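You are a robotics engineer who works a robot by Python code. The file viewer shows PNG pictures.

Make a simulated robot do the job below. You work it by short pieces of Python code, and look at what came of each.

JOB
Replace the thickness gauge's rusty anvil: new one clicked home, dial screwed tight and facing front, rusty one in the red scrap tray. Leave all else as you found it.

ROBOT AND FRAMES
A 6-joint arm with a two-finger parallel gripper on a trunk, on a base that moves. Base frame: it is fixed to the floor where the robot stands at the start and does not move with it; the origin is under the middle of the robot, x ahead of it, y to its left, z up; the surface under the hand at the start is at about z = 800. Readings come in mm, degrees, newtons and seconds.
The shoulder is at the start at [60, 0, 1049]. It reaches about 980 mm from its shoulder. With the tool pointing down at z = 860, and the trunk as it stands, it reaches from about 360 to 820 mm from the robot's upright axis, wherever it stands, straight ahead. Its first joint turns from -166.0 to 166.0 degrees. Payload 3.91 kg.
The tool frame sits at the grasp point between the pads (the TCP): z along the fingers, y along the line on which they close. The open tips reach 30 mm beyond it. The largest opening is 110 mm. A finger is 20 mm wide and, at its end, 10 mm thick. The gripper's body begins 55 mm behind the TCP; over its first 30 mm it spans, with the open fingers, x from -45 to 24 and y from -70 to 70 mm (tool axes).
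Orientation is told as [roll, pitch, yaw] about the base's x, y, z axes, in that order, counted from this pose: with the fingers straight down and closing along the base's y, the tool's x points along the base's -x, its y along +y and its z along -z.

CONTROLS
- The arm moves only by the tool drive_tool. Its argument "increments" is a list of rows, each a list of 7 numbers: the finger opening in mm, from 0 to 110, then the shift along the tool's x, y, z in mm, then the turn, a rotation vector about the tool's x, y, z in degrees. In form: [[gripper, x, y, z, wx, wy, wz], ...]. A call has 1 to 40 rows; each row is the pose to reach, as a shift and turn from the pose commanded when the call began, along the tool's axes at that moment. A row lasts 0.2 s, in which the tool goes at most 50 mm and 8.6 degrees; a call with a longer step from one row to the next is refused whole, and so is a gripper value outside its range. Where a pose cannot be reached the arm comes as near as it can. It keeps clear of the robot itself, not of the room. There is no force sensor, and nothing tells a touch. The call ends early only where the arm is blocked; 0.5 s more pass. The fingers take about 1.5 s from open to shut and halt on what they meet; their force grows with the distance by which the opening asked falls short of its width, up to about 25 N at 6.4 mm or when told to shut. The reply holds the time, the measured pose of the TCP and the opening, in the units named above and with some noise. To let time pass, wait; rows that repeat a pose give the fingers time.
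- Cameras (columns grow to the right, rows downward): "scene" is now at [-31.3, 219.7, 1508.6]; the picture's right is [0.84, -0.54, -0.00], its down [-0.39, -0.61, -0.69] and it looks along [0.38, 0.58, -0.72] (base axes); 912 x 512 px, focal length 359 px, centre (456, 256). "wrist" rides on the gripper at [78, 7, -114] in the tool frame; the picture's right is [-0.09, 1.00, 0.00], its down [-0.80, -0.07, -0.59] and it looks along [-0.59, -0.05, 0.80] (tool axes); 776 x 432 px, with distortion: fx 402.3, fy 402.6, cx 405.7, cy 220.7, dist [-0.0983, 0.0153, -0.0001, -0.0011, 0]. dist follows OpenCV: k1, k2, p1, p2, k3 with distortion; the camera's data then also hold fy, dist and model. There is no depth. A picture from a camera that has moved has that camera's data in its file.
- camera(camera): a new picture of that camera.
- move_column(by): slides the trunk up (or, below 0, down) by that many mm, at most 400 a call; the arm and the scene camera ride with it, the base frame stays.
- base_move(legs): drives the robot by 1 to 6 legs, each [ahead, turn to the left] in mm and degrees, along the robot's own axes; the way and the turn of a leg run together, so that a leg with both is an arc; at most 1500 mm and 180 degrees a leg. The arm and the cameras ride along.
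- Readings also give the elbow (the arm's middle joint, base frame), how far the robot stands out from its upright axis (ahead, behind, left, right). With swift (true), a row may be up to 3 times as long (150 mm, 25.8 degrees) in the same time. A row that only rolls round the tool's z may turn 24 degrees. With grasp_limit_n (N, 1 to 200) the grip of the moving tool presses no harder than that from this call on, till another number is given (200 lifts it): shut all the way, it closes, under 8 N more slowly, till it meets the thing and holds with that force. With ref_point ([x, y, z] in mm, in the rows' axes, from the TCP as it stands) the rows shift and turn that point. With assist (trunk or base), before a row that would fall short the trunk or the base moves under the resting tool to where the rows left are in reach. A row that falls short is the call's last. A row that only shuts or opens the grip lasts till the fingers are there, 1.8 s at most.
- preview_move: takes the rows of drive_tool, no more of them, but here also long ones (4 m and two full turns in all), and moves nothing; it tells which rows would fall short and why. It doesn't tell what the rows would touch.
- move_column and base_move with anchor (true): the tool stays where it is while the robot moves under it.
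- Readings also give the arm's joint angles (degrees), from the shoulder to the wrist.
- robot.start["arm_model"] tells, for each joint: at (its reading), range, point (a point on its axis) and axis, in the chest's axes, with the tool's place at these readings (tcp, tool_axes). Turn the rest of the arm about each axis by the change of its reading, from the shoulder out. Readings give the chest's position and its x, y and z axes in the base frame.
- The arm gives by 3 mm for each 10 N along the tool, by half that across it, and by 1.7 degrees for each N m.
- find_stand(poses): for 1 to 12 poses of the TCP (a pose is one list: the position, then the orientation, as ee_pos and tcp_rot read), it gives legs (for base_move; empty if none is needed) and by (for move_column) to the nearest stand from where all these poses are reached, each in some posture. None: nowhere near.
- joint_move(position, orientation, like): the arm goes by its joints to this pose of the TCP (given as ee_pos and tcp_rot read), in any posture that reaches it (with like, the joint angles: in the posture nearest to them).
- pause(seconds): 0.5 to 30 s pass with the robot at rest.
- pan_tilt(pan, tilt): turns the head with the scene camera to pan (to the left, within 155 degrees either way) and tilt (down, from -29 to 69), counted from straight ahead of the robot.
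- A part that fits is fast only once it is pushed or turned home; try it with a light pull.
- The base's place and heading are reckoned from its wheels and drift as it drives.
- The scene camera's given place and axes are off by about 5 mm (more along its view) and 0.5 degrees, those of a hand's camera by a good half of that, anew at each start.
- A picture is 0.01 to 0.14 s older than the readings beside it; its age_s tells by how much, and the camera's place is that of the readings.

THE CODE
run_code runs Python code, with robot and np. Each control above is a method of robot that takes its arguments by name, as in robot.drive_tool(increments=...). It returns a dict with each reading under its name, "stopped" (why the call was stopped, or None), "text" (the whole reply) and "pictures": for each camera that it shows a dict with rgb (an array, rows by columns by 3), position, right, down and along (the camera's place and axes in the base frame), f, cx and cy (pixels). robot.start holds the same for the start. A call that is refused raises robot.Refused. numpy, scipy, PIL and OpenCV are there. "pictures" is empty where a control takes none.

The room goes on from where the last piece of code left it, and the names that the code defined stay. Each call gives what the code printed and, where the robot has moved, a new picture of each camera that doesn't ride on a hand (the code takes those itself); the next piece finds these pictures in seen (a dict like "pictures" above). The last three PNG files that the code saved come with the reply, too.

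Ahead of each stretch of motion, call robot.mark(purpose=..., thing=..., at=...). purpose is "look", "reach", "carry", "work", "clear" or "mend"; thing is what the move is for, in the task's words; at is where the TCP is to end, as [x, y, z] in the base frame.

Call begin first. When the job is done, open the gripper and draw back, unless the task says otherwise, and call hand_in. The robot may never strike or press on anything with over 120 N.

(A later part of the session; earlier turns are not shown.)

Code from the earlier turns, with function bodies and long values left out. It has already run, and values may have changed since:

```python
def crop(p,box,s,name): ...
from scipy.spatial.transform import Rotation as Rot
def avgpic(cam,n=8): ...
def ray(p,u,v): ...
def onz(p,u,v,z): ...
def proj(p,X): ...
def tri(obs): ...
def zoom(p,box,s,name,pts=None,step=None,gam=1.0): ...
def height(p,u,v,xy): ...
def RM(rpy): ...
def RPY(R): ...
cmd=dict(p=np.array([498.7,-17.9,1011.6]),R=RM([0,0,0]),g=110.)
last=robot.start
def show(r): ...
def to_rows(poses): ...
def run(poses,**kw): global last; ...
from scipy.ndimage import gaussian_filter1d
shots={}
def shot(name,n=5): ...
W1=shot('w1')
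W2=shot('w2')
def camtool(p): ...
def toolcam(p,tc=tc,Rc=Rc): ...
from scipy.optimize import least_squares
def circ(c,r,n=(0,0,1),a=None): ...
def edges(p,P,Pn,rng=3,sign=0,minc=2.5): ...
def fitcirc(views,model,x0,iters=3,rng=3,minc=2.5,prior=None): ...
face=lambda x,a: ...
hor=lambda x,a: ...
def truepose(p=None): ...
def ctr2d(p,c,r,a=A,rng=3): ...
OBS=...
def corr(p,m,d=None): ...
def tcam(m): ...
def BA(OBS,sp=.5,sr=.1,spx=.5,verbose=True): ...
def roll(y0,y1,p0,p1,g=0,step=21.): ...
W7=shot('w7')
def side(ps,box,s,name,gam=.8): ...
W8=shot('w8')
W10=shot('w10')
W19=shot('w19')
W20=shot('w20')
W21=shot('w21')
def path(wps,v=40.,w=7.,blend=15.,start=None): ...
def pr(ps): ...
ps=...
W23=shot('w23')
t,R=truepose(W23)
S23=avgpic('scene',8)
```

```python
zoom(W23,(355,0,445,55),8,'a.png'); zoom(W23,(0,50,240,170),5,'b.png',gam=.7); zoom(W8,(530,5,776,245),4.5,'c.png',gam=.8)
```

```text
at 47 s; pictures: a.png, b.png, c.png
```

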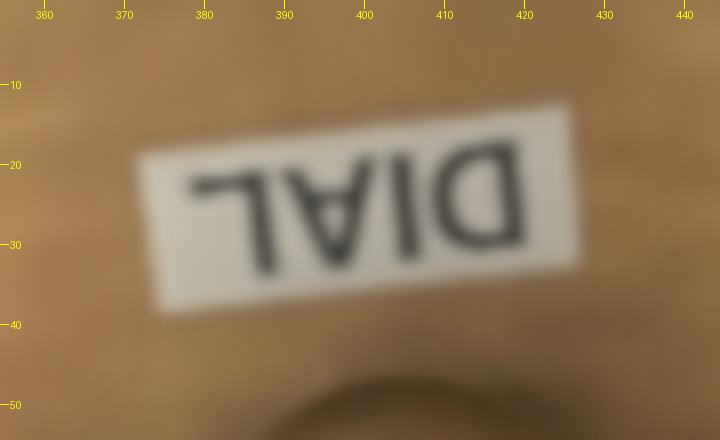

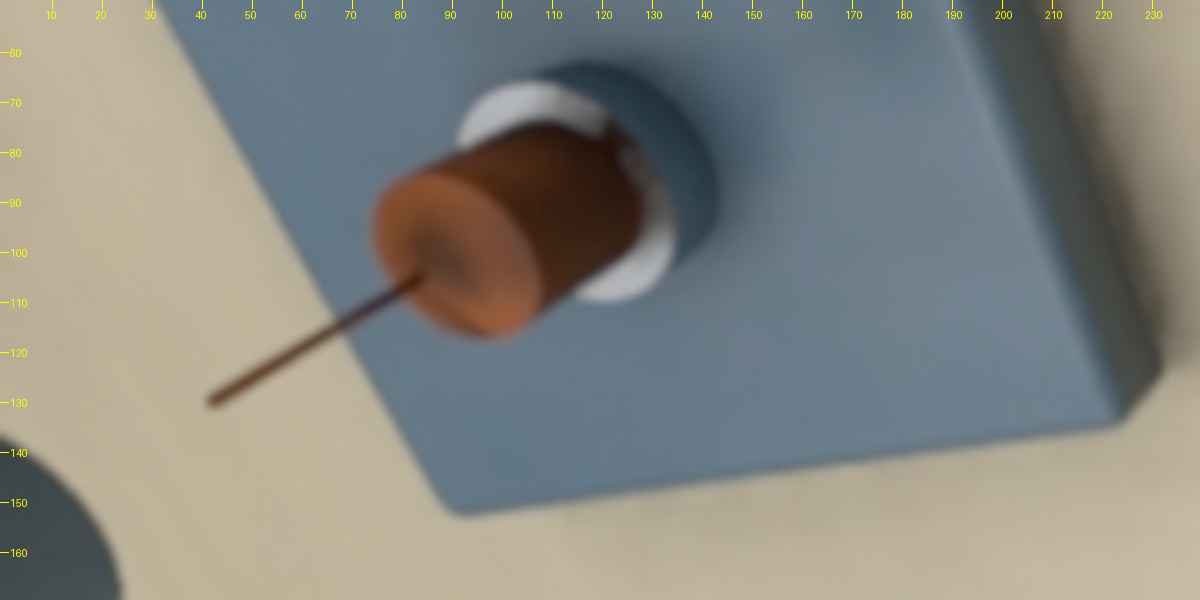

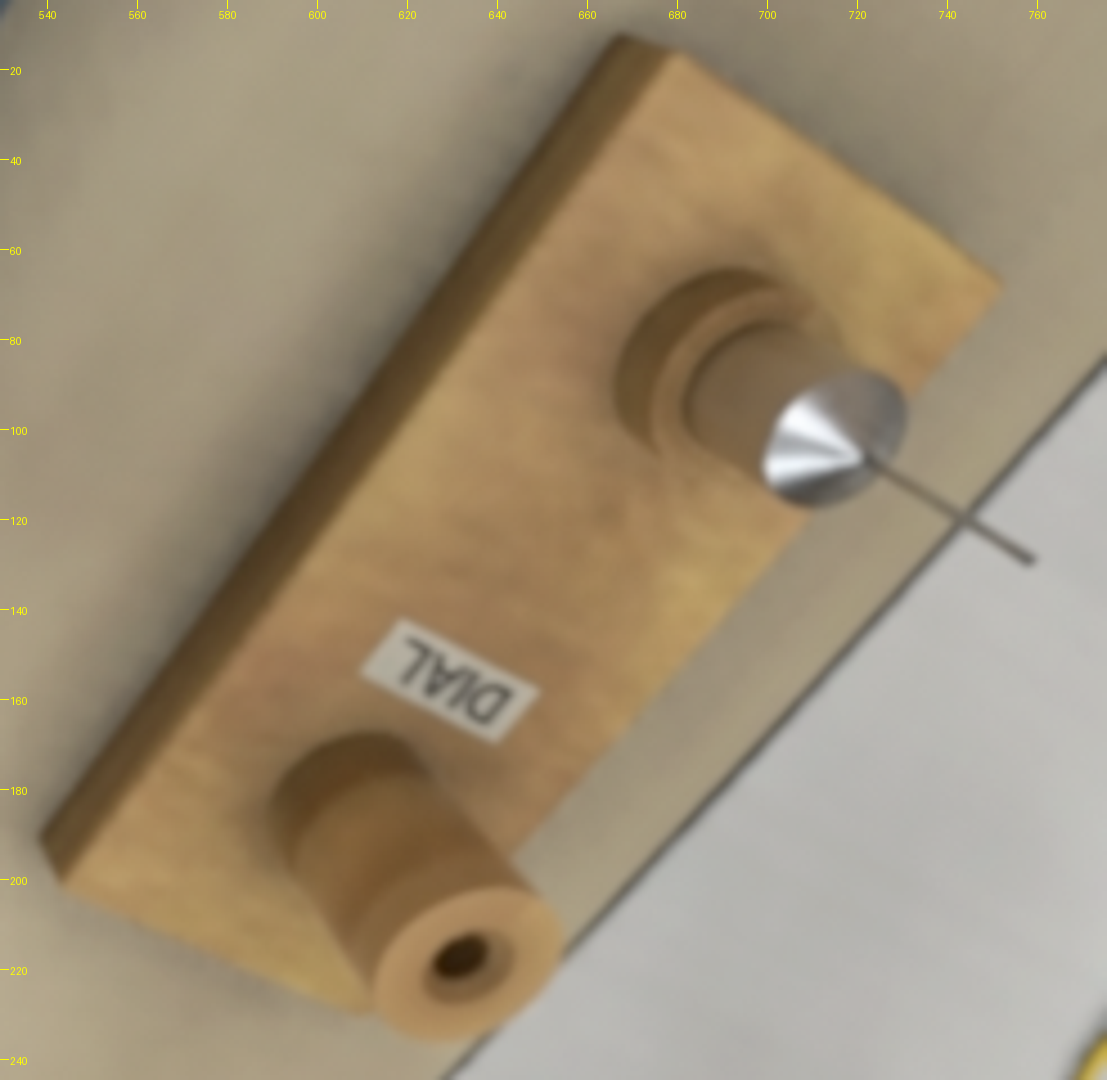

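```python
add={'hold':[('w23',403.9,96.3),('w8',633.6,218.7)],'lab1':[('w23',374,38.8),('w8',608.9,153.5)],'lab2':[('w23',371.3,18.5),('w8',618.3,141.8)],'lab3':[('w23',425.5,12),('w8',649.8,158.2)],
'st1':[('w23',357.5,130),('w8',542.8,200.5)],'st2':[('w23',465.5,119.2)],'st3':[('w8',752.8,67)],'st4':[('w8',680,15.5)],'newcone':[('w8',714.8,101.8)],
'apex':[('w23',83.5,105.3)],'ring':[('w23',112.7,87.8),('w8',405.0,68.2)],'gb1':[('w23',223,134.7)]}
for k,v in add.items(): OBS[k]+=v
OBS['pintop']=[('w23',41.8,130),('w1',679,38)]
OBS['newpin']=[('w8',758.8,129.2),('w1',404,160.5)]
OBS['newapex']=[('w8',721.7,106),('w0',757.5,92.5),('w1',404.8,141)]
m,D,X=BA(OBS,sp=.7)
for k in D:
    t,R=truepose(shots[k]); print(k,(t+D[k][:3]).round(2),'-cmd',(t+D[k][:3]-shots[k]['cmdp']).round(1),'-ee',(t+D[k][:3]-shots[k]['tcp']).round(1))
C=corr(W23,m,D['w23']); q=tcam(m)
for n,(u,v,z) in dict(tip=(404.7,107.8,94),stembot=(404.4,123,75),cap=(402.3,258.5,-27)).items(): print(n,onz(q,u,v,z).round(2))
```

```text
mount [-2.94  0.39  2.13 -0.07 -0.24 -0.04] F [ 1.26 -0.16 -0.48] sd [0.51 0.27 0.9  0.11 0.09 0.07 0.44 0.69 0.1 ] cost 41.3
w0 [ 0.23 -0.03  0.06  0.01 -0.01 -0.  ]
w1 [-0.03  0.55 -0.14  0.03  0.03  0.07]
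w2 [ 0.54  1.01  0.36  0.   -0.05  0.01]
w23 [ 0.34 -0.92  0.17  0.01 -0.01  0.05]
w3 [-0.61  1.03 -0.06  0.07  0.08  0.01]
w4 [ 0.27 -0.78 -0.06 -0.01 -0.06  0.02]
w8 [-0.87 -0.77 -0.33 -0.04  0.02 -0.91]
cap [ 443.   420.6 1023.8] [[0.1, 0.0], [0.1, 0.1], [-0.1, -0.1]]
ring [443.2 420.8 835.9] [[-0.2, -0.8], [0.2, 0.1], [-0.2, -0.0], [0.2, 0.0], [-0.3, 0.4], [0.7, -0.5]]
hold [431.2 222.9 870.7] [[0.0, 0.1], [-0.0, -0.1], [-0.1, 0.1], [-0.0, -0.2], [-0.1, 0.2]]
lab1 [453.3 241.  819. ] [[0.3, -0.0], [0.0, -0.0], [0.0, 0.1], [0.2, -0.2], [-0.1, 0.3]]
lab2 [465.5 241.4 819.2] [[0.2, -0.1], [0.2, -0.3], [0.2, 0.1], [0.1, 0.3], [0.4, -0.3]]
lab3 [467.1 206.9 819.5] [[0.4, -0.2], [-0.1, 0.2], [-0.1, 0.0], [0.2, 0.1], [0.1, -0.3]]
st1 [390.1 260.8 817.1] [[0.1, 0.3], [-0.3, 0.1], [0.1, -0.5], [-0.4, 0.5]]
st2 [392.9 181.6 817.2] [[-0.6, -0.2], [0.3, -0.1], [-0.3, -0.2]]
st3 [562.5 188.6 817.3] [[-0.0, 0.3], [-0.0, 0.1], [-0.2, 0.1]]
st4 [559.2 267.4 817.6] [[-0.3, -0.3], [0.2, -0.2], [0.2, -0.3], [0.4, -0.1]]
newcone [526.1 226.5 854. ] [[0.1, 0.0], [-0.1, 0.2], [-0.1, 0.2]]
colcap [533.2 424.4 962.7] [[-0.1, 0.1], [-0.1, -0.3], [-0.0, 0.2]]
apex [443.  420.5 867.1] [[0.3, 0.3], [0.3, -0.4], [0.0, 0.3], [0.1, -0.1]]
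gb1 [396.2 360.6 822.3] [[0.1, 0.8], [-0.1, -0.5], [0.5, 0.5]]
n20 [433.5 405.4 993.3] [[-0.0, -0.0], [0.0, 0.0]]
n40 [433.3 410.9 975.7] [[0.0, 0.1], [-0.0, -0.1]]
pintop [443.1 420.3 904. ] [[-0.3, -0.0], [-0.4, -0.3]]
newpin [526.  226.1 897.8] [[-0.3, 0.1], [-0.1, 0.4]]
newapex [526.1 226.5 861.7] [[-0.2, 0.1], [-0.1, 0.1], [0.0, 0.2]]
w0 [ 498.81  -17.95 1010.67] -cmd [ 0.1 -0.1 -0.9] -ee [ 0.2 -0.1 -0.7]
w1 [ 449.87  235.21 1072.22] -cmd [-0.1  0.2  2.2] -ee [-0.3  0.7  0.6]
w2 [ 400.67  426.48 1071.4 ] -cmd [-1.3  2.5 -0.6] -ee [0.9 0.9 0.4]
w23 [433.45 221.98 984.49] -cmd [ 2.5 -0.   2.5] -ee [0.6 0.4 1.5]
w3 [ 440.06  421.02 1065.08] -cmd [1.1 0.7 0.1] -ee [0.7 1.  1.6]
w4 [444.04 421.86 997.08] -cmd [ 1.6  2.2 -0.9] -ee [0.9 1.7 0.8]
w8 [443.1  421.08 997.92] -cmd [ 1.6  1.3 -3.6] -ee [0.1 0.7 1.1]
tip [-2.09 -0.29 94.  ]
stembot [-2.62 -0.36 75.  ]
cap [  0.71   0.11 -27.  ]
at 47 s; pictures: none, as the robot has not moved
```

```python
def onx(p,u,v,x):
    o,d=ray(p,u,v); return o+d*(x-o[0])/d[0]
print('collar',onx(q,404,129.3,8.2).round(1),'stem',onx(q,404.4,115.3,4).round(1),'tip',onx(q,404.7,104,2).round(1))
q19=tcam(m); t,R=truepose(W19)
for n,v in dict(bossbot=100.3,bosstop=115).items(): print(n,t[2]-onx(q,404,v,13)[2])
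zc=onx(q,404,129.3,8.2)[2]
zt=870.7+zc-1.5
print(zt)
robot.mark(purpose='carry',thing='dial',at=[429.6,222.6,zt])
run(path([((429.6,222.6,965),RM([0,0,181]),0,14),((429.6,222.6,zt),RM([0,0,181]),0,12)]))
W24=shot('w24'); t,R=truepose(W24); print(t.round(2),RPY(R).round(2))
side([W23,W24],(310,40,500,280),3.6,'a.png',gam=.7)
S24=avgpic('scene',8); zoom(S24,(620,330,740,450),7,'c.png')
```

```text
collar [ 8.2  0.7 42.7] stem [ 4.   0.3 68.3] tip [ 2.   0.1 88.5]
bossbot 937.3704429146316
bosstop 954.5913055596051
911.8979016201052
{'stopped': None, 'time': 48.6, 'ee_pos': [430.6, 222.1, 914.7], 'tcp_rot': [-0.1, 0.3, -179.0], 'grip_width': 57.4, 'joint angles': [-31.0, 22.8, 0.0, 122.6, -0.1, 34.3, -150.0]} chest [-0.1, -0.2, 1049.2]
  err [ 1.  -0.5  2.8] [ 0.11 -0.3   0.  ]
[430.56 222.24 915.85] [-5.0000e-02  3.1000e-01 -1.7903e+02]
at 49 s; pictures: scene, a.png, c.png
```

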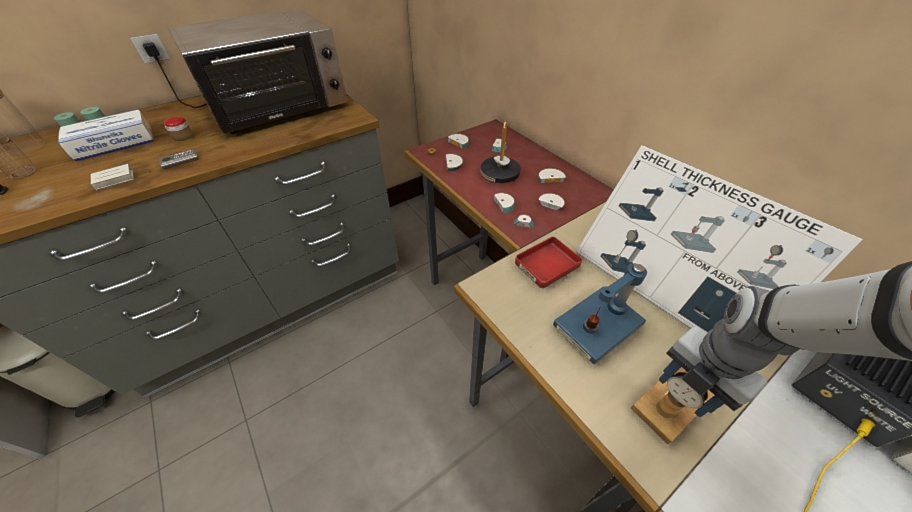

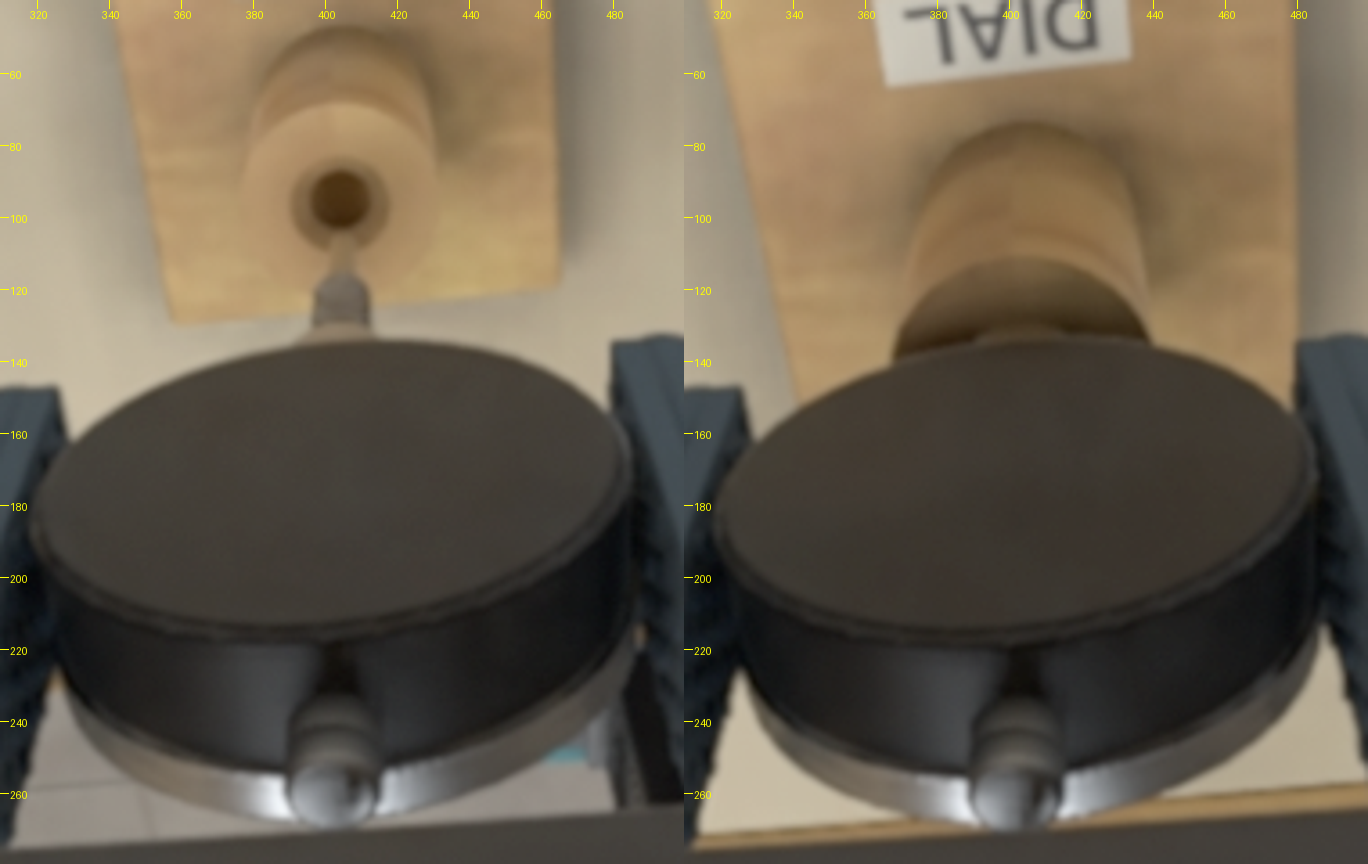

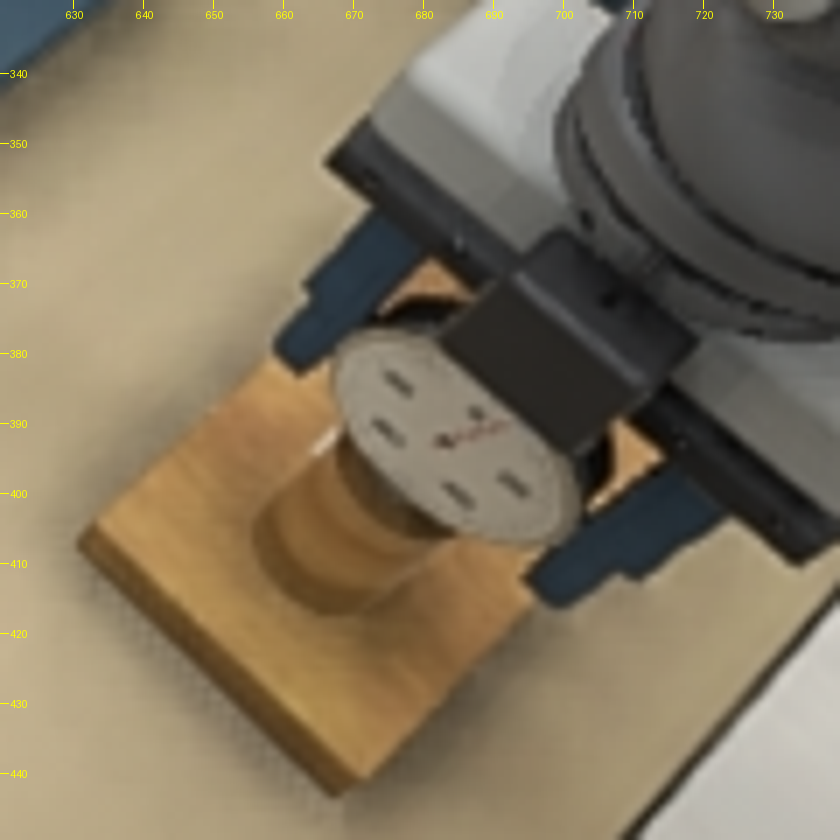

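```python
am=robot.start['arm_model']; CH=np.array([0.5,0.3,1049.2])
JI=[0,1,3,4,5,6]
def FK(q,frames=False):
    Rr=np.eye(3); tt=np.zeros(3); pts=[]
    for k,j in enumerate(JI):
        a=np.array(am['axis'][j]); a=a/np.linalg.norm(a); p=np.array(am['point'][j])
        pts.append(Rr@p+tt+CH)
        Q=Rot.from_rotvec(a*np.radians(q[k]-am['at'][j])).as_matrix()
        tt=Rr@(p-Q@p)+tt; Rr=Rr@Q
    P=Rr@np.array(am['tcp'])+tt+CH; R=Rr@np.array(am['tool_axes']).T
    return (P,R,pts) if frames else (P,R)
def q6(r=None): 
    j=(r or last)['joint angles']; return np.array([j[i] for i in JI])
def IK(p,R,q0):
    def f(q):
        P,Rq=FK(q); return np.r_[P-p,3*Rot.from_matrix(Rq@R.T).as_rotvec(degrees=True),1e-3*(q-q0)]
    s=least_squares(f,np.array(q0,float)); return s.x
print(FK(q6())[0].round(1),last['ee_pos'])
def GR(psi,th=40): return RM([0,-(90-th),psi])
def GP(pt,psi,th=40,d=21): return np.array(pt,float)-d*GR(psi,th)[:,2]
C2=corr(W2,m,D['w2'])
for u,v in [(568,77),(685,71),(652,201),(557,203)]: print('tray rim',onz(C2,u,v,825).round())
C7=corr(W7,m); print('tray',tri([(corr(W1,m,D['w1']),742,152),(C7,257,229)]), tri([(corr(W1,m,D['w1']),728,139),(C7,263,216.5)]))
C8=corr(W8,m,D['w8']); print('table z', height(C8,667.5,12,X['st4'][:2]),height(C8,538,191,X['st1'][:2]))
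for nm,pt,psi in [('gauge',(443,420.6,852),30),('gauge',(443,420.6,852),47),('tray',(490,625,838),30),('tray',(490,625,838),50),('new',(526,226.5,848),70),('new',(526,226.5,848),90),('new',(526,226.5,848),100)]:
    q_=IK(GP(pt,psi),GR(psi),[-45,30,120,0 if psi<60 else -60,-35,0]); P,R,pts=FK(q_,True); print(nm,psi,q_.round(1),'wrist',pts[4].round(),'elbow',pts[2].round())
```

```text
[431.  222.7 915.4] [430.6, 222.1, 914.7]
tray rim [442. 567. 825.]
tray rim [441. 676. 825.]
tray rim [583. 681. 825.]
tray rim [578. 574. 825.]
tray (array([546.8514712 , 523.79017759, 881.01778644]), [1.45, 1.45]) (array([567.17500505, 560.26402646, 817.07445966]), [1.22, 1.22])
table z [558.6 267.2 801.2] [390.3 260.6 801.1]
gauge 30 [-55.1  37.4 127.3  33.1 -36.6 -10.8] wrist [293. 334. 997.] elbow [ 216.  224. 1344.]
gauge 47 [-48.   36.7 129.3   1.3 -36.1  -0.4] wrist [325. 294. 997.] elbow [ 241.  201. 1347.]
tray 30 [-62.5  54.6  87.2  75.1 -25.2 -51.3] wrist [340. 538. 983.] elbow [ 221.  309. 1251.]
tray 50 [-57.1  52.5  92.   21.1 -15.3 -15.8] wrist [379. 492. 983.] elbow [ 245.  286. 1263.]
new 70 [ -8.9  38.2 126.5 -74.4 -44.1  19.4] wrist [467.  64. 993.] elbow [ 334.   43. 1340.]
new 90 [  -6.5   41.8  116.2 -101.9  -51.1   28.6] wrist [526.  53. 993.] elbow [ 353.   34. 1322.]
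new 100 [  -6.4   44.   110.4 -112.7  -56.    31.3] wrist [556.  56. 993.] elbow [ 364.   34. 1311.]
at 49 s; pictures: none, as the robot has not moved
```

```python
def boxpts(lo,hi,s=6):
    ax_=[np.linspace(a,b,max(2,int(np.ceil((b-a)/s))+1)) for a,b in zip(lo,hi)]
    G=np.stack(np.meshgrid(*ax_,indexing='ij'),-1).reshape(-1,3)
    k=np.any(np.isclose(G,lo)|np.isclose(G,hi),1); return G[k]
def hand(g):
    H={}
    H['finger']=np.concatenate([boxpts((-10,g/2,0),(10,g/2+12,30),4),boxpts((-10,g/2,-55),(10,g/2+22,0))]); H['finger']=np.r_[H['finger'],H['finger']*[1,-1,1]]
    w=max(62,g/2+15)
    H['body']=np.r_[boxpts((-26,-w,-125),(26,w,-55)),boxpts((-47,-25,-110),(-24,25,-55))]
    a=np.radians(np.arange(0,360,12)); H['wrist']=np.array([[55*np.cos(b),55*np.sin(b),z] for b in a for z in np.arange(-270,-124,12)])
    H['cam']=np.r_[boxpts((60,-20,-148),(108,34,-98)),boxpts((30,-8,-150),(70,22,-125))]
    return H
def sd_box(P,lo,hi):
    d=np.maximum(np.array(lo)-P,P-np.array(hi)); return np.linalg.norm(np.maximum(d,0),axis=1)+np.minimum(d.max(1),0)
def sd_cyl(P,c,r,z0,z1):
    d=np.stack([np.linalg.norm(P[:,:2]-c,axis=1)-r,np.maximum(z0-P[:,2],P[:,2]-z1)],1); return np.linalg.norm(np.maximum(d,0),axis=1)+np.minimum(d.max(1),0)
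G=np.array([443.1,420.6]); HO=np.array([431.2,222.9]); NA=np.array([526.1,226.5])
OB={'table':lambda P:sd_box(P,(270,-600,700),(900,700,801)),'gbase':lambda P:sd_box(P,(390,358,800),(564,488,823)),'ring':lambda P:sd_cyl(P,G,15.2,820,836),
'boss':lambda P:sd_cyl(P,G,13.5,935,956),'garm':lambda P:sd_box(P,(443,411,935),(533,434,956)),'col':lambda P:np.minimum(sd_cyl(P,np.array([533.2,424.4]),21,930,964),sd_cyl(P,np.array([533.2,424.4]),14,820,964)),
'stand':lambda P:sd_box(P,(389,180,800),(563,268,819)),'holder':lambda P:sd_cyl(P,HO,17,818,871),'dial':lambda P:sd_box(P,(419,193,871),(443,253,944)),'wring':lambda P:sd_cyl(P,NA,17,818,829),
'newanv':lambda P:np.minimum(sd_cyl(P,NA,11,818,860),sd_cyl(P,NA,1,818,898)),'oldanv':lambda P:np.minimum(sd_cyl(P,G,11,820,865),sd_cyl(P,G,1,818,904)),
'tray':lambda P:np.maximum(sd_box(P,(439,566,800),(584,682,826)),-sd_box(P,(446,575,805),(576,674,900))),
'card':lambda P:np.maximum((605+(628-P[:,1])*0.125-P[:,0]+(P[:,2]-800)*0.4)/1.08,np.maximum(190-P[:,1],P[:,1]-650)),
'light':lambda P:sd_box(P,(610,-120,800),(800,115,900))}
def clear(ps,skip=(),thr=30,sub=3):
    res={}; seq=[(cmd['p'],cmd['R'],cmd['g'])]+list(ps)
    for i in range(1,len(seq)):
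        (p0,Ra,g0),(p1,Rb,g1)=seq[i-1],seq[i]
        for s in np.arange(1,sub+1)/sub:
            p=np.array(p0)+(np.array(p1)-np.array(p0))*s; R=Ra@Rot.from_rotvec(Rot.from_matrix(Ra.T@Rb).as_rotvec()*s).as_matrix(); g=max(g0+(g1-g0)*s,22)
            for hn,Hp in hand(g).items():
                W=Hp@R.T+p
                for on,f in OB.items():
                    if on in skip: continue
                    d=f(W).min()
                    if d<res.get((hn,on),(1e9,))[0]: res[(hn,on)]=(round(float(d),1),i)
    print({k:v for k,v in sorted(res.items(),key=lambda kv:kv[1]) if v[0]<thr})
def jpath(qs,gs,v=38.,w=7.5,blend=18.,vs=None):
    """smooth path through joint waypoints, timed by tool speed"""
    Q=[];
    for i in range(len(qs)-1):
        fine=np.linspace(0,1,41); F=[FK(qs[i]+(qs[i+1]-qs[i])*s) for s in fine]
        vv=vs[i] if vs else v
        dt=[max(np.linalg.norm(b[0]-a[0])/vv,np.degrees(Rot.from_matrix(a[1].T@b[1]).magnitude())/w,1e-3) for a,b in zip(F[:-1],F[1:])]
        T=np.r_[0,np.cumsum(dt)]; n=int(np.ceil(T[-1]*40))
        for s in np.interp(np.arange(n)/n*T[-1],T,fine): Q.append(np.r_[qs[i]+(qs[i+1]-qs[i])*s,gs[i]+(gs[i+1]-gs[i])*s])
    Q.append(np.r_[qs[-1],gs[-1]]); Q=np.array(Q); pad=int(2*blend)
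    Q=np.r_[np.repeat(Q[:1],pad,0),Q,np.repeat(Q[-1:],pad,0)]; Q=gaussian_filter1d(Q,blend,axis=0,mode='nearest',truncate=2.0)
    n=int(np.ceil((len(Q)-1)/40)); idx=np.round(np.linspace(0,len(Q)-1,n+1)).astype(int)[1:]
    return [(*FK(Q[i,:6]),float(np.clip(Q[i,6],0,110))) for i in idx],Q[idx,:6]
PSI=45
qa=IK(cmd['p'],cmd['R'],q6())
qa2=IK(np.array([429.6,222.6,950]),RM([0,0,181]),qa)
qb=IK(np.array([429.6,222.6,995]),RM([0,0,178]),qa)
pre=GP((443.1,420.6,852),PSI,d=21+55)
qd=IK(pre,GR(PSI),[-50,35,130,0,-35,0])
qc=IK(np.array([385,330,975.]),RM([0,0,0]),(qb+qd)/2)
mid=(qb*.45+qd*.55); 
# keep the hand high over the dial and short of the gauge at mid way
from scipy.optimize import minimize
def midfit(target,q):
    q=q.copy()
    s=least_squares(lambda x:FK(np.r_[x,q[3:]])[0]-target,q[:3]); q[:3]=s.x; return q
mid[3]=0; qc=midfit(np.array([400,315,975.]),mid)
ps,Q=jpath([qa,qa2,qb,qc,qd],[74,74,72,56,44],vs=[22,26,38,30])
ps=[(cmd['p'],cmd['R'],74)]+ps
for (p,R,g),q_ in zip(ps[1:],Q): print(p.round(),RPY(R).round(),round(g),q_.round())
clear(ps)
print(robot.preview_move(increments=to_rows(ps))['text'])
```

```text
[430. 223. 916.] [  -0.   -0. -179.] 74 [ -31.   23.  123.    0.   35. -150.]
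[430. 223. 935.] [  -0.   -0. -179.] 74 [ -31.   21.  122.    0.   37. -150.]
[430. 223. 958.] [  -0.   -0. -180.] 74 [ -31.   18.  121.    0.   41. -149.]
[430. 223. 982.] [ -0.   0. 179.] 73 [ -31.   16.  120.    0.   44. -148.]
[429. 228. 992.] [ -1.   1. 175.] 71 [ -32.   14.  120.    0.   44. -143.]
[428. 237. 987.] [ -3.   3. 168.] 70 [ -33.   14.  121.    0.   40. -135.]
[427. 247. 983.] [ -6.   5. 161.] 68 [ -34.   14.  123.    0.   35. -128.]
[425. 256. 980.] [-10.   5. 154.] 67 [ -35.   13.  124.    0.   31. -120.]
[423. 266. 977.] [-13.   5. 148.] 65 [ -36.   13.  126.    0.   27. -112.]
[420. 275. 975.] [-17.   4. 141.] 63 [ -37.   13.  128.    0.   22. -104.]
[417. 283. 974.] [-20.   2. 135.] 62 [-38.  12. 129.   0.  18. -97.]
[413. 292. 973.] [-24.  -0. 129.] 60 [-40.  12. 131.   0.  14. -89.]
[409. 301. 973.] [-27.  -4. 123.] 59 [-41.  12. 132.   0.   9. -81.]
[404. 309. 974.] [-29.  -8. 118.] 57 [-42.  12. 134.   0.   5. -74.]
[401. 317. 973.] [-30. -13. 112.] 56 [-43.  12. 135.   0.   1. -66.]
[402. 326. 965.] [-31. -17. 107.] 55 [-44.  13. 135.   1.  -3. -59.]
[403. 334. 956.] [-30. -22. 101.] 53 [-44.  15. 135.   1.  -7. -52.]
[404. 342. 948.] [-29. -27.  95.] 52 [-45.  17. 136.   2. -11. -45.]
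[405. 350. 940.] [-27. -32.  89.] 51 [-46.  19. 136.   3. -15. -38.]
[405. 357. 932.] [-24. -36.  82.] 49 [-46.  21. 136.   3. -19. -31.]
[405. 363. 924.] [-20. -40.  74.] 48 [-47.  23. 136.   4. -23. -24.]
[404. 369. 916.] [-15. -44.  66.] 47 [-48.  25. 136.   4. -27. -17.]
[403. 374. 909.] [ -8. -47.  56.] 45 [-49.  27. 137.   5. -31.  -9.]
[402. 379. 902.] [ -2. -50.  47.] 44 [-49.  28. 137.   6. -35.  -3.]
[402. 379. 901.] [  0. -50.  45.] 44 [-49.  29. 137.   6. -36.  -2.]
{('finger', 'dial'): (-11.7, 1), ('finger', 'holder'): (10.9, 1), ('body', 'dial'): (22.9, 1)}
every row is in reach
at 49 s; pictures: scene
```

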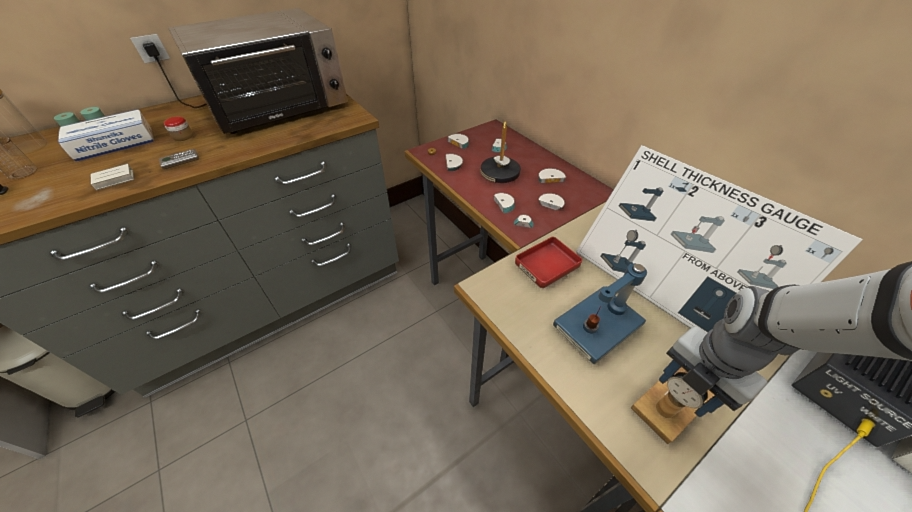

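```python
robot.mark(purpose='clear',thing='dial',at=[429.6,222.6,992])
p0=cmd['p']+[0,0,1.5]
run([(p0,cmd['R'],74)]+path([((429.6,222.6,992),RM([0,0,181]),74)],v=30,start=(p0,cmd['R'],74)))
W25=shot('w25'); zoom(W25,(300,0,520,200),4.5,'a.png',gam=.7)
qb=IK(cmd['p'],cmd['R'],q6())
mid=(qb*.45+qd*.55); mid[3]=0; qc=midfit(np.array([398,318,988.]),mid)
ps,Q=jpath([qb,qc,qd],[74,56,44],vs=[38,30],w=7.8)
for (p,R,g),q_ in zip(ps,Q): print(p.round(),RPY(R).round(),round(g),q_.round())
clear(ps)
print(robot.preview_move(increments=to_rows(ps))['text'])
```

```text
{'stopped': None, 'time': 50.9, 'ee_pos': [428.0, 222.8, 990.2], 'tcp_rot': [0.3, 0.0, -179.0], 'grip_width': 74.2, 'joint angles': [-31.2, 14.9, 0.0, 119.1, -0.4, 46.1, -149.5]} chest [0.4, 0.0, 1049.0]
  err [-1.6  0.2 -1.8] [-0.3  -0.01 -0.  ]
[429. 225. 991.] [ -0.   1. 180.] 74 [ -31.   15.  120.    0.   45. -148.]
[428. 234. 988.] [ -2.   3. 173.] 72 [ -32.   14.  121.    0.   41. -141.]
[427. 244. 985.] [ -5.   5. 166.] 70 [ -34.   14.  123.    0.   37. -133.]
[425. 254. 983.] [ -9.   6. 159.] 68 [ -35.   13.  124.    0.   32. -125.]
[423. 263. 981.] [-12.   6. 152.] 67 [ -36.   13.  126.    0.   28. -117.]
[420. 273. 981.] [-16.   6. 145.] 65 [ -37.   12.  127.    0.   23. -109.]
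[417. 283. 981.] [-20.   4. 139.] 63 [ -38.   12.  129.    0.   19. -101.]
[413. 292. 981.] [-24.   1. 132.] 61 [-40.  11. 130.   0.  15. -93.]
[409. 301. 983.] [-27.  -2. 126.] 60 [-41.  11. 132.   0.  10. -85.]
[404. 309. 985.] [-30.  -7. 121.] 58 [-42.  10. 133.   0.   6. -77.]
[400. 317. 986.] [-32. -11. 116.] 56 [-43.  10. 135.   0.   2. -69.]
[400. 327. 979.] [-32. -16. 110.] 55 [-44.  11. 135.   1.  -3. -62.]
[401. 335. 969.] [-32. -21. 104.] 53 [-45.  14. 136.   1.  -7. -54.]
[403. 343. 959.] [-30. -26.  98.] 52 [-45.  16. 136.   2. -11. -47.]
[404. 351. 949.] [-28. -31.  91.] 51 [-46.  18. 136.   2. -15. -40.]
[404. 358. 939.] [-25. -36.  84.] 49 [-47.  20. 136.   3. -19. -32.]
[404. 364. 930.] [-21. -40.  76.] 48 [-47.  22. 136.   4. -23. -25.]
[404. 370. 920.] [-16. -44.  67.] 47 [-48.  24. 137.   4. -27. -17.]
[403. 375. 911.] [ -9. -47.  57.] 45 [-49.  26. 137.   5. -31. -10.]
[402. 379. 903.] [ -2. -50.  47.] 44 [-49.  28. 137.   6. -35.  -3.]
[402. 379. 901.] [  0. -50.  45.] 44 [-49.  29. 137.   6. -36.  -2.]
{('finger', 'dial'): (0.4, 6)}
every row is in reach
at 51 s; pictures: scene, a.png
```

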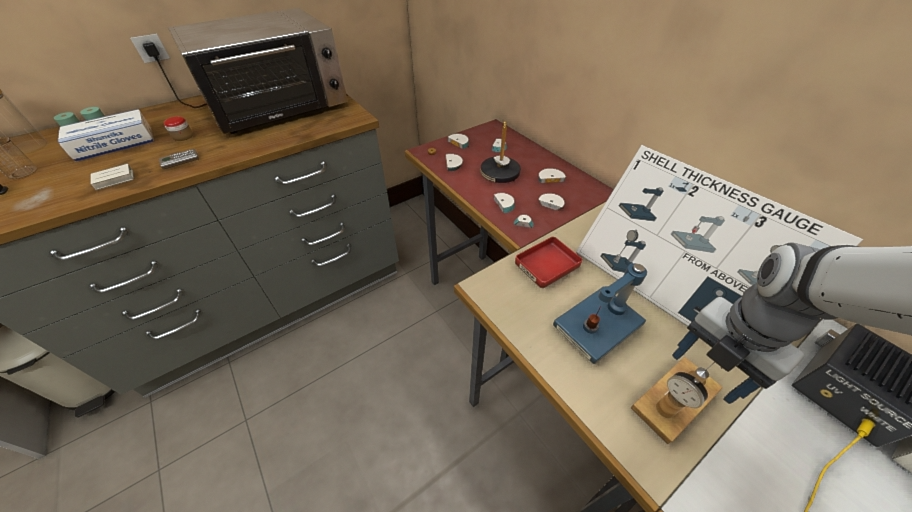

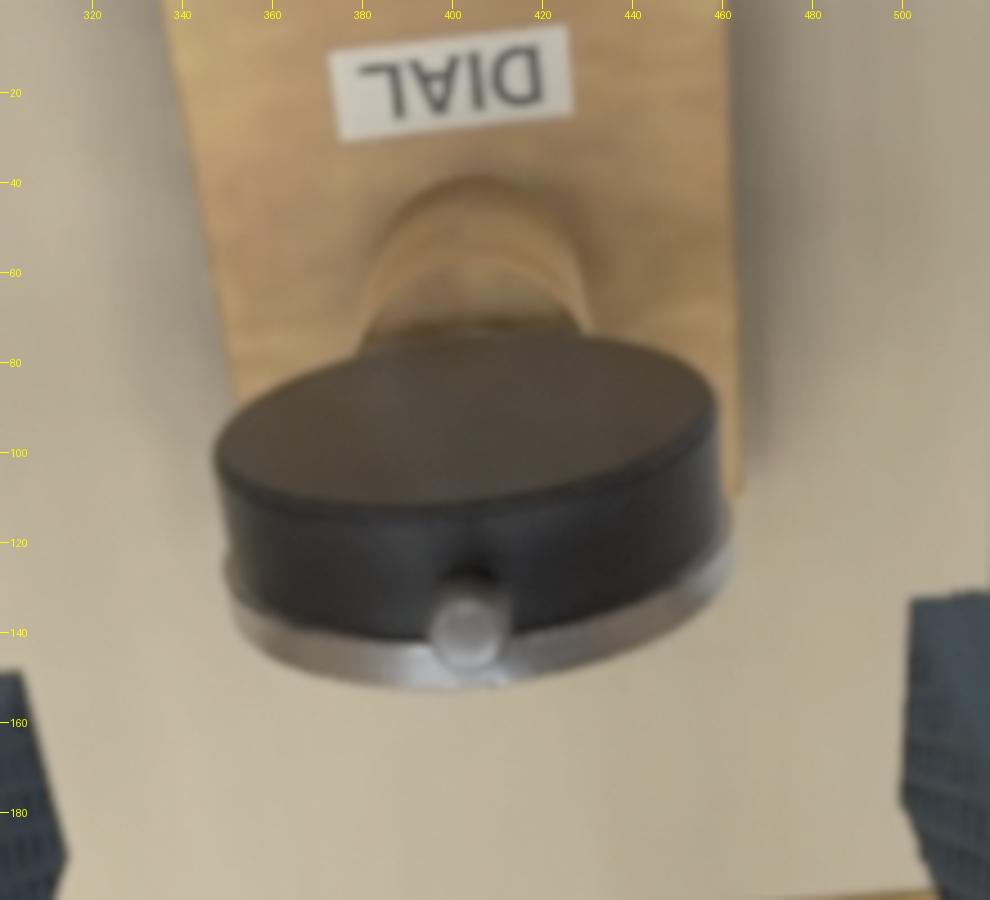

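```python
m1=(qb*.78+qd*.22); m1[3]=0; q1_=midfit(np.array([420,272,1000.]),m1)
qc=midfit(np.array([400,325,982.]),mid)
ps,Q=jpath([qb,q1_,qc,qd],[74,66,56,44],vs=[38,38,30],w=7.8,blend=22)
clear(ps)
pv=robot.preview_move(increments=to_rows(ps))['text']; print(pv,len(ps))
robot.mark(purpose='reach',thing='rusty anvil',at=list(GP((443.1,420.6,852),PSI)))
run(ps)
W26=shot('w26'); t,R=truepose(W26); print(t.round(2),RPY(R).round(2))
def ov(p,pts=None,box=(0,0,776,300),s=1.6,name='a.png',gam=.8): zoom(p,box,s,name,pts=None if pts is None else proj(corr(p,m),pts),gam=gam)
ov(W26)
ov(W26,np.r_[circ((*G,835.9),15.1),circ((*G,859.5),10.9)],(330,40,480,220),5.5,'b.png')
```

```text
{('finger', 'dial'): (11.8, 7)}
every row is in reach 22
{'stopped': None, 'time': 56.0, 'ee_pos': [402.2, 379.6, 900.2], 'tcp_rot': [-0.1, -49.9, 45.1], 'grip_width': 44.1, 'joint angles': [-49.4, 28.7, 0.0, 136.9, 5.9, -35.5, -2.0]} chest [0.2, 0.0, 1049.0]
  err [ 0.3  0.2 -0.7] [-0.12  0.03  0.02]
[401.16 378.48 901.3 ] [-1.000e-02 -4.993e+01  4.512e+01]
at 56 s; pictures: scene, a.png, b.png
```

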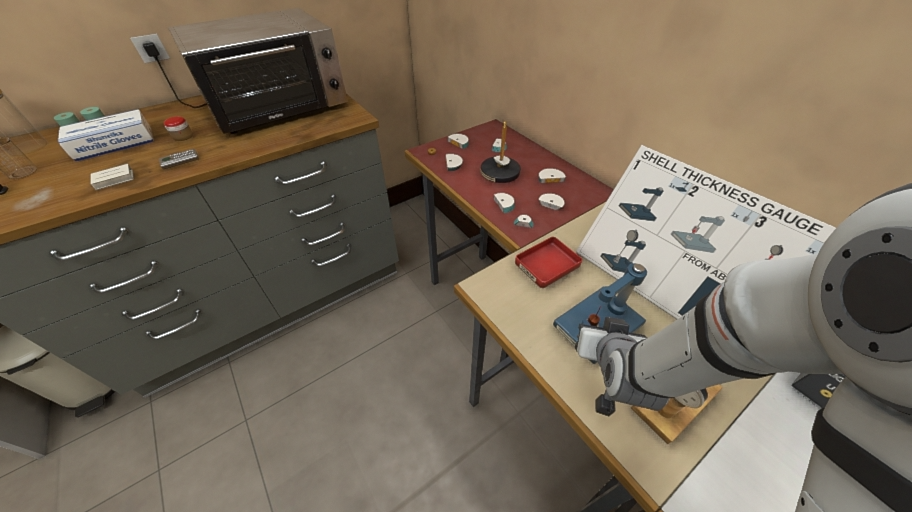

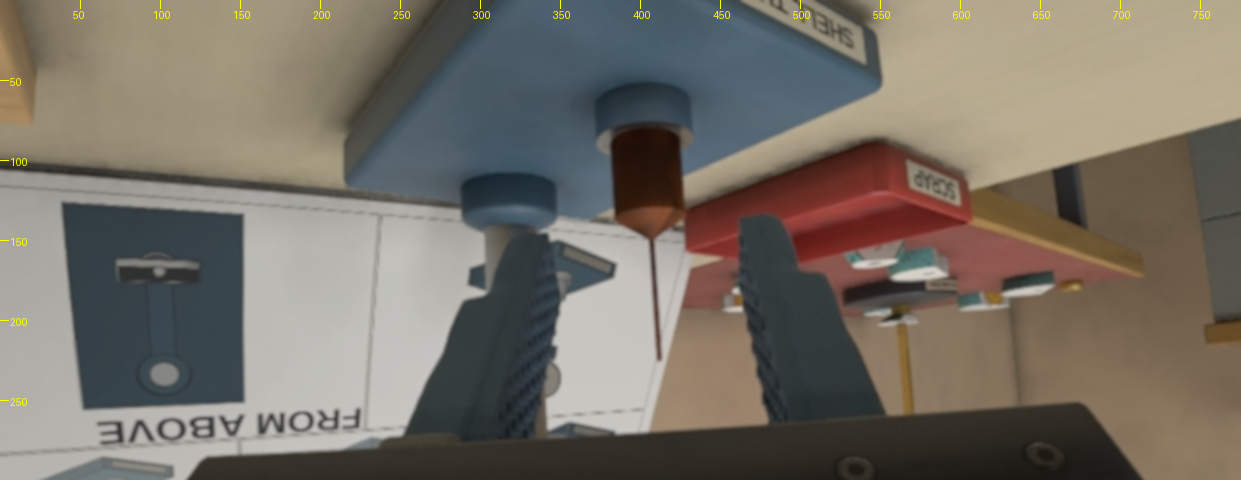

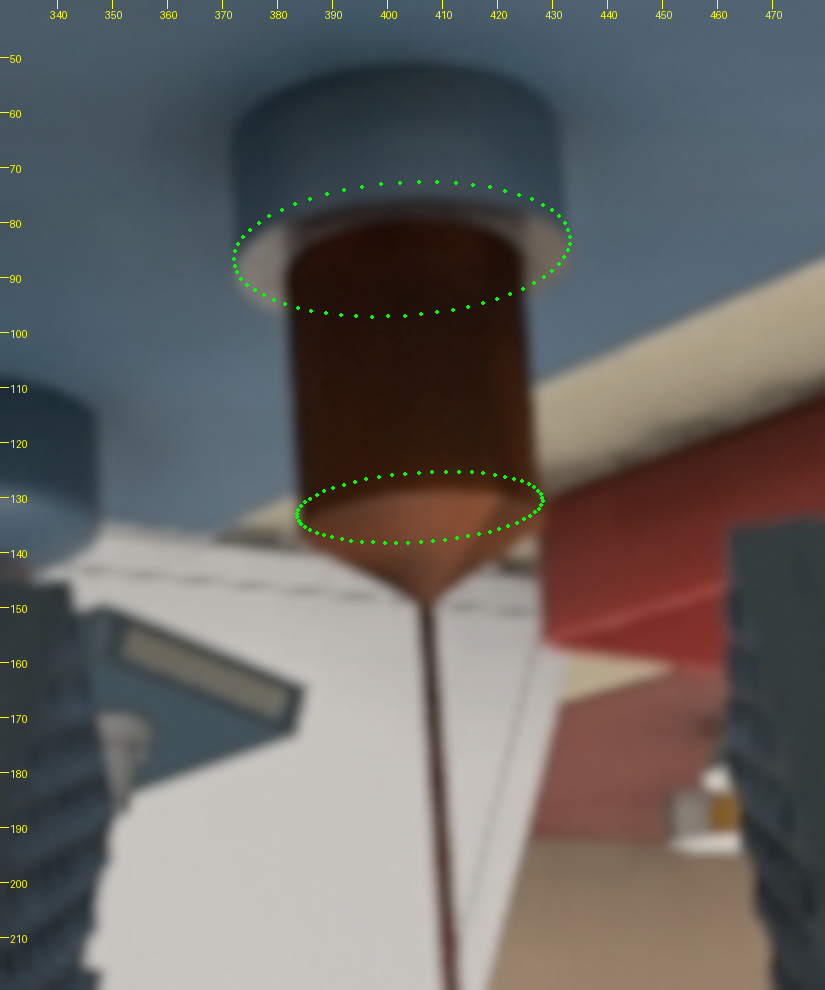

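```python
OBS['apex'].append(('w26',407,149.3)); OBS['pintop'].append(('w26',411.3,224.2)); OBS['ring'].append(('w26',402.6,87.3))
m,D,X=BA(OBS,sp=.7,verbose=False); print(m.round(2),{k:X[k].round(1) for k in ['ring','apex','pintop','cap','hold','newcone','newapex','newpin']},D['w26'].round(2))
G=np.mean([X[k][:2] for k in ['ring','apex','pintop','cap']],0); print(G)
gp=GP((G[0]-.4,G[1]-.4,853.5),PSI); print(gp)
ps=path([(gp,GR(PSI),32)],v=20)
clear(ps,skip=('oldanv',))
robot.mark(purpose='reach',thing='rusty anvil',at=list(gp))
run(ps)
W27=shot('w27'); t,R=truepose(W27); print(t.round(2),RPY(R).round(2))
ov(W27,np.r_[circ((*G,X['ring'][2]),15.1),circ((*G,860.5),10.9),[X['apex'],X['pintop']]],(310,40,500,280),4.5,'b.png',gam=.6)
```

```text
[-2.82  0.4   1.85 -0.08 -0.24 -0.04] {'ring': array([443.2, 420.8, 836.4]), 'apex': array([443. , 420.5, 867.8]), 'pintop': array([443.1, 420.3, 904.4]), 'cap': array([ 443. ,  420.6, 1024.2]), 'hold': array([431.3, 223. , 871.2]), 'newcone': array([526.1, 226.6, 854.5]), 'newapex': array([526.1, 226.6, 862.1]), 'newpin': array([526. , 226.2, 898.3])} [-0.11 -0.02 -0.25 -0.01  0.    0.  ]
[443.10501222 420.53107167]
[431.32983259 408.75589204 866.9985398 ]
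{('finger', 'ring'): (4.1, 5), ('body', 'boss'): (15.2, 5), ('finger', 'gbase'): (17.1, 5), ('body', 'garm'): (21.8, 5)}
{'stopped': None, 'time': 58.0, 'ee_pos': [432.4, 408.0, 866.9], 'tcp_rot': [-0.1, -49.9, 45.0], 'grip_width': 32.1, 'joint angles': [-48.7, 36.4, 0.0, 129.2, 5.0, -35.5, -1.7]} chest [0.3, 0.0, 1049.0]
  err [ 1.1 -0.8 -0.1] [-0.12  0.03 -0.08]
[432.46 407.11 867.63] [ -0.2  -49.85  45.08]
at 58 s; pictures: scene, b.png
```

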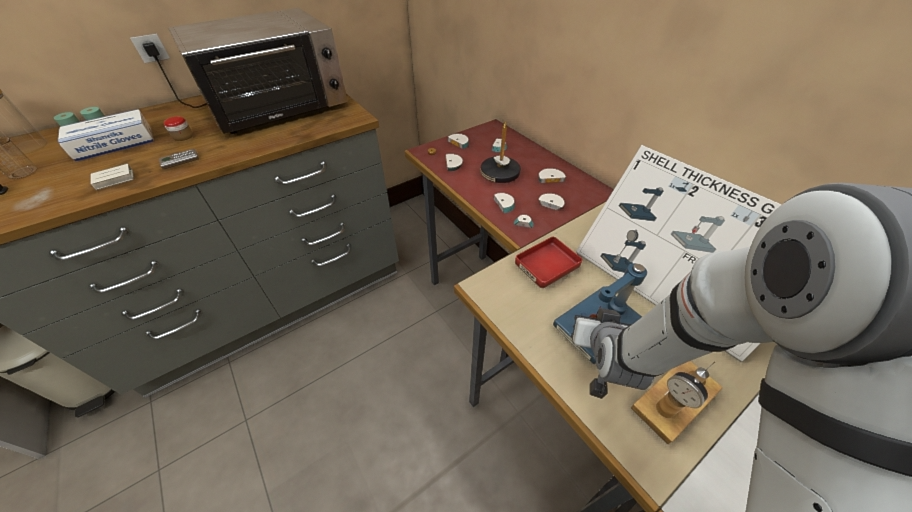

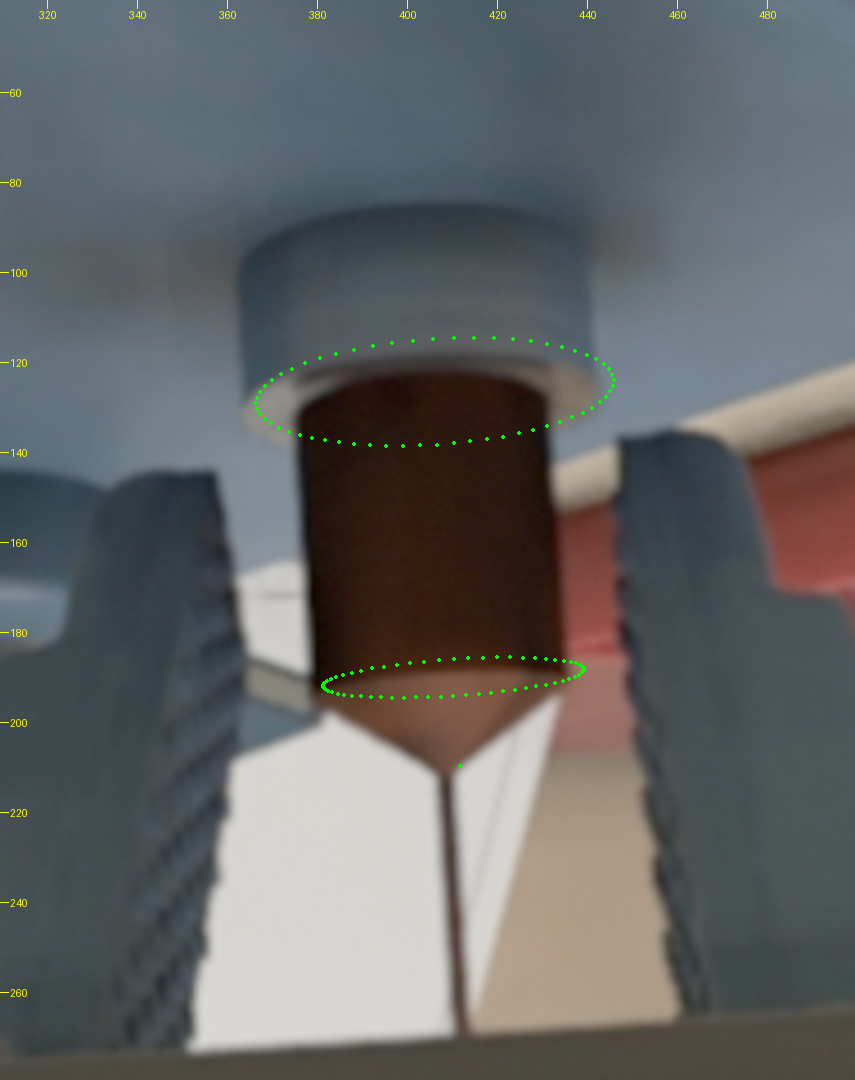

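```python
gp2=gp+0.6*GR(PSI)[:,1]
robot.mark(purpose='reach',thing='rusty anvil',at=list(gp2))
run([(gp2,GR(PSI),0)])
W28=shot('w28'); t,R=truepose(W28); print(t.round(2),RPY(R).round(2))
robot.mark(purpose='work',thing='rusty anvil',at=list(gp2+[0,0,22]))
run([(gp2+[0,0,z],GR(PSI),0) for z in [1.5,4,7,10,14,18,21,22]])
W29=shot('w29'); t,R=truepose(W29); print(t.round(2),RPY(R).round(2))
side([W28,W29],(330,30,480,280),4.2,'b.png',gam=.6)
```

```text
{'stopped': None, 'time': 58.5, 'ee_pos': [431.5, 410.5, 867.5], 'tcp_rot': [-0.1, -49.9, 45.1], 'grip_width': 21.2, 'joint angles': [-48.9, 36.5, 0.0, 129.1, 5.2, -35.6, -1.8]} chest [0.4, 0.0, 1049.0]
  err [0.6 1.3 0.5] [-0.12  0.03  0.02]
[432.06 409.05 866.75] [ -0.09 -49.91  45.06]
{'stopped': None, 'time': 60.6, 'ee_pos': [430.5, 409.1, 889.7], 'tcp_rot': [-0.1, -49.9, 44.9], 'grip_width': 21.2, 'joint angles': [-49.0, 33.0, 0.0, 129.8, 5.7, -32.7, -2.3]} chest [0.2, 0.0, 1049.0]
  err [-0.4 -0.1  0.7] [-0.12  0.03 -0.18]
[429.75 408.85 890.08] [ -0.17 -49.87  45.13]
at 61 s; pictures: scene, b.png
```

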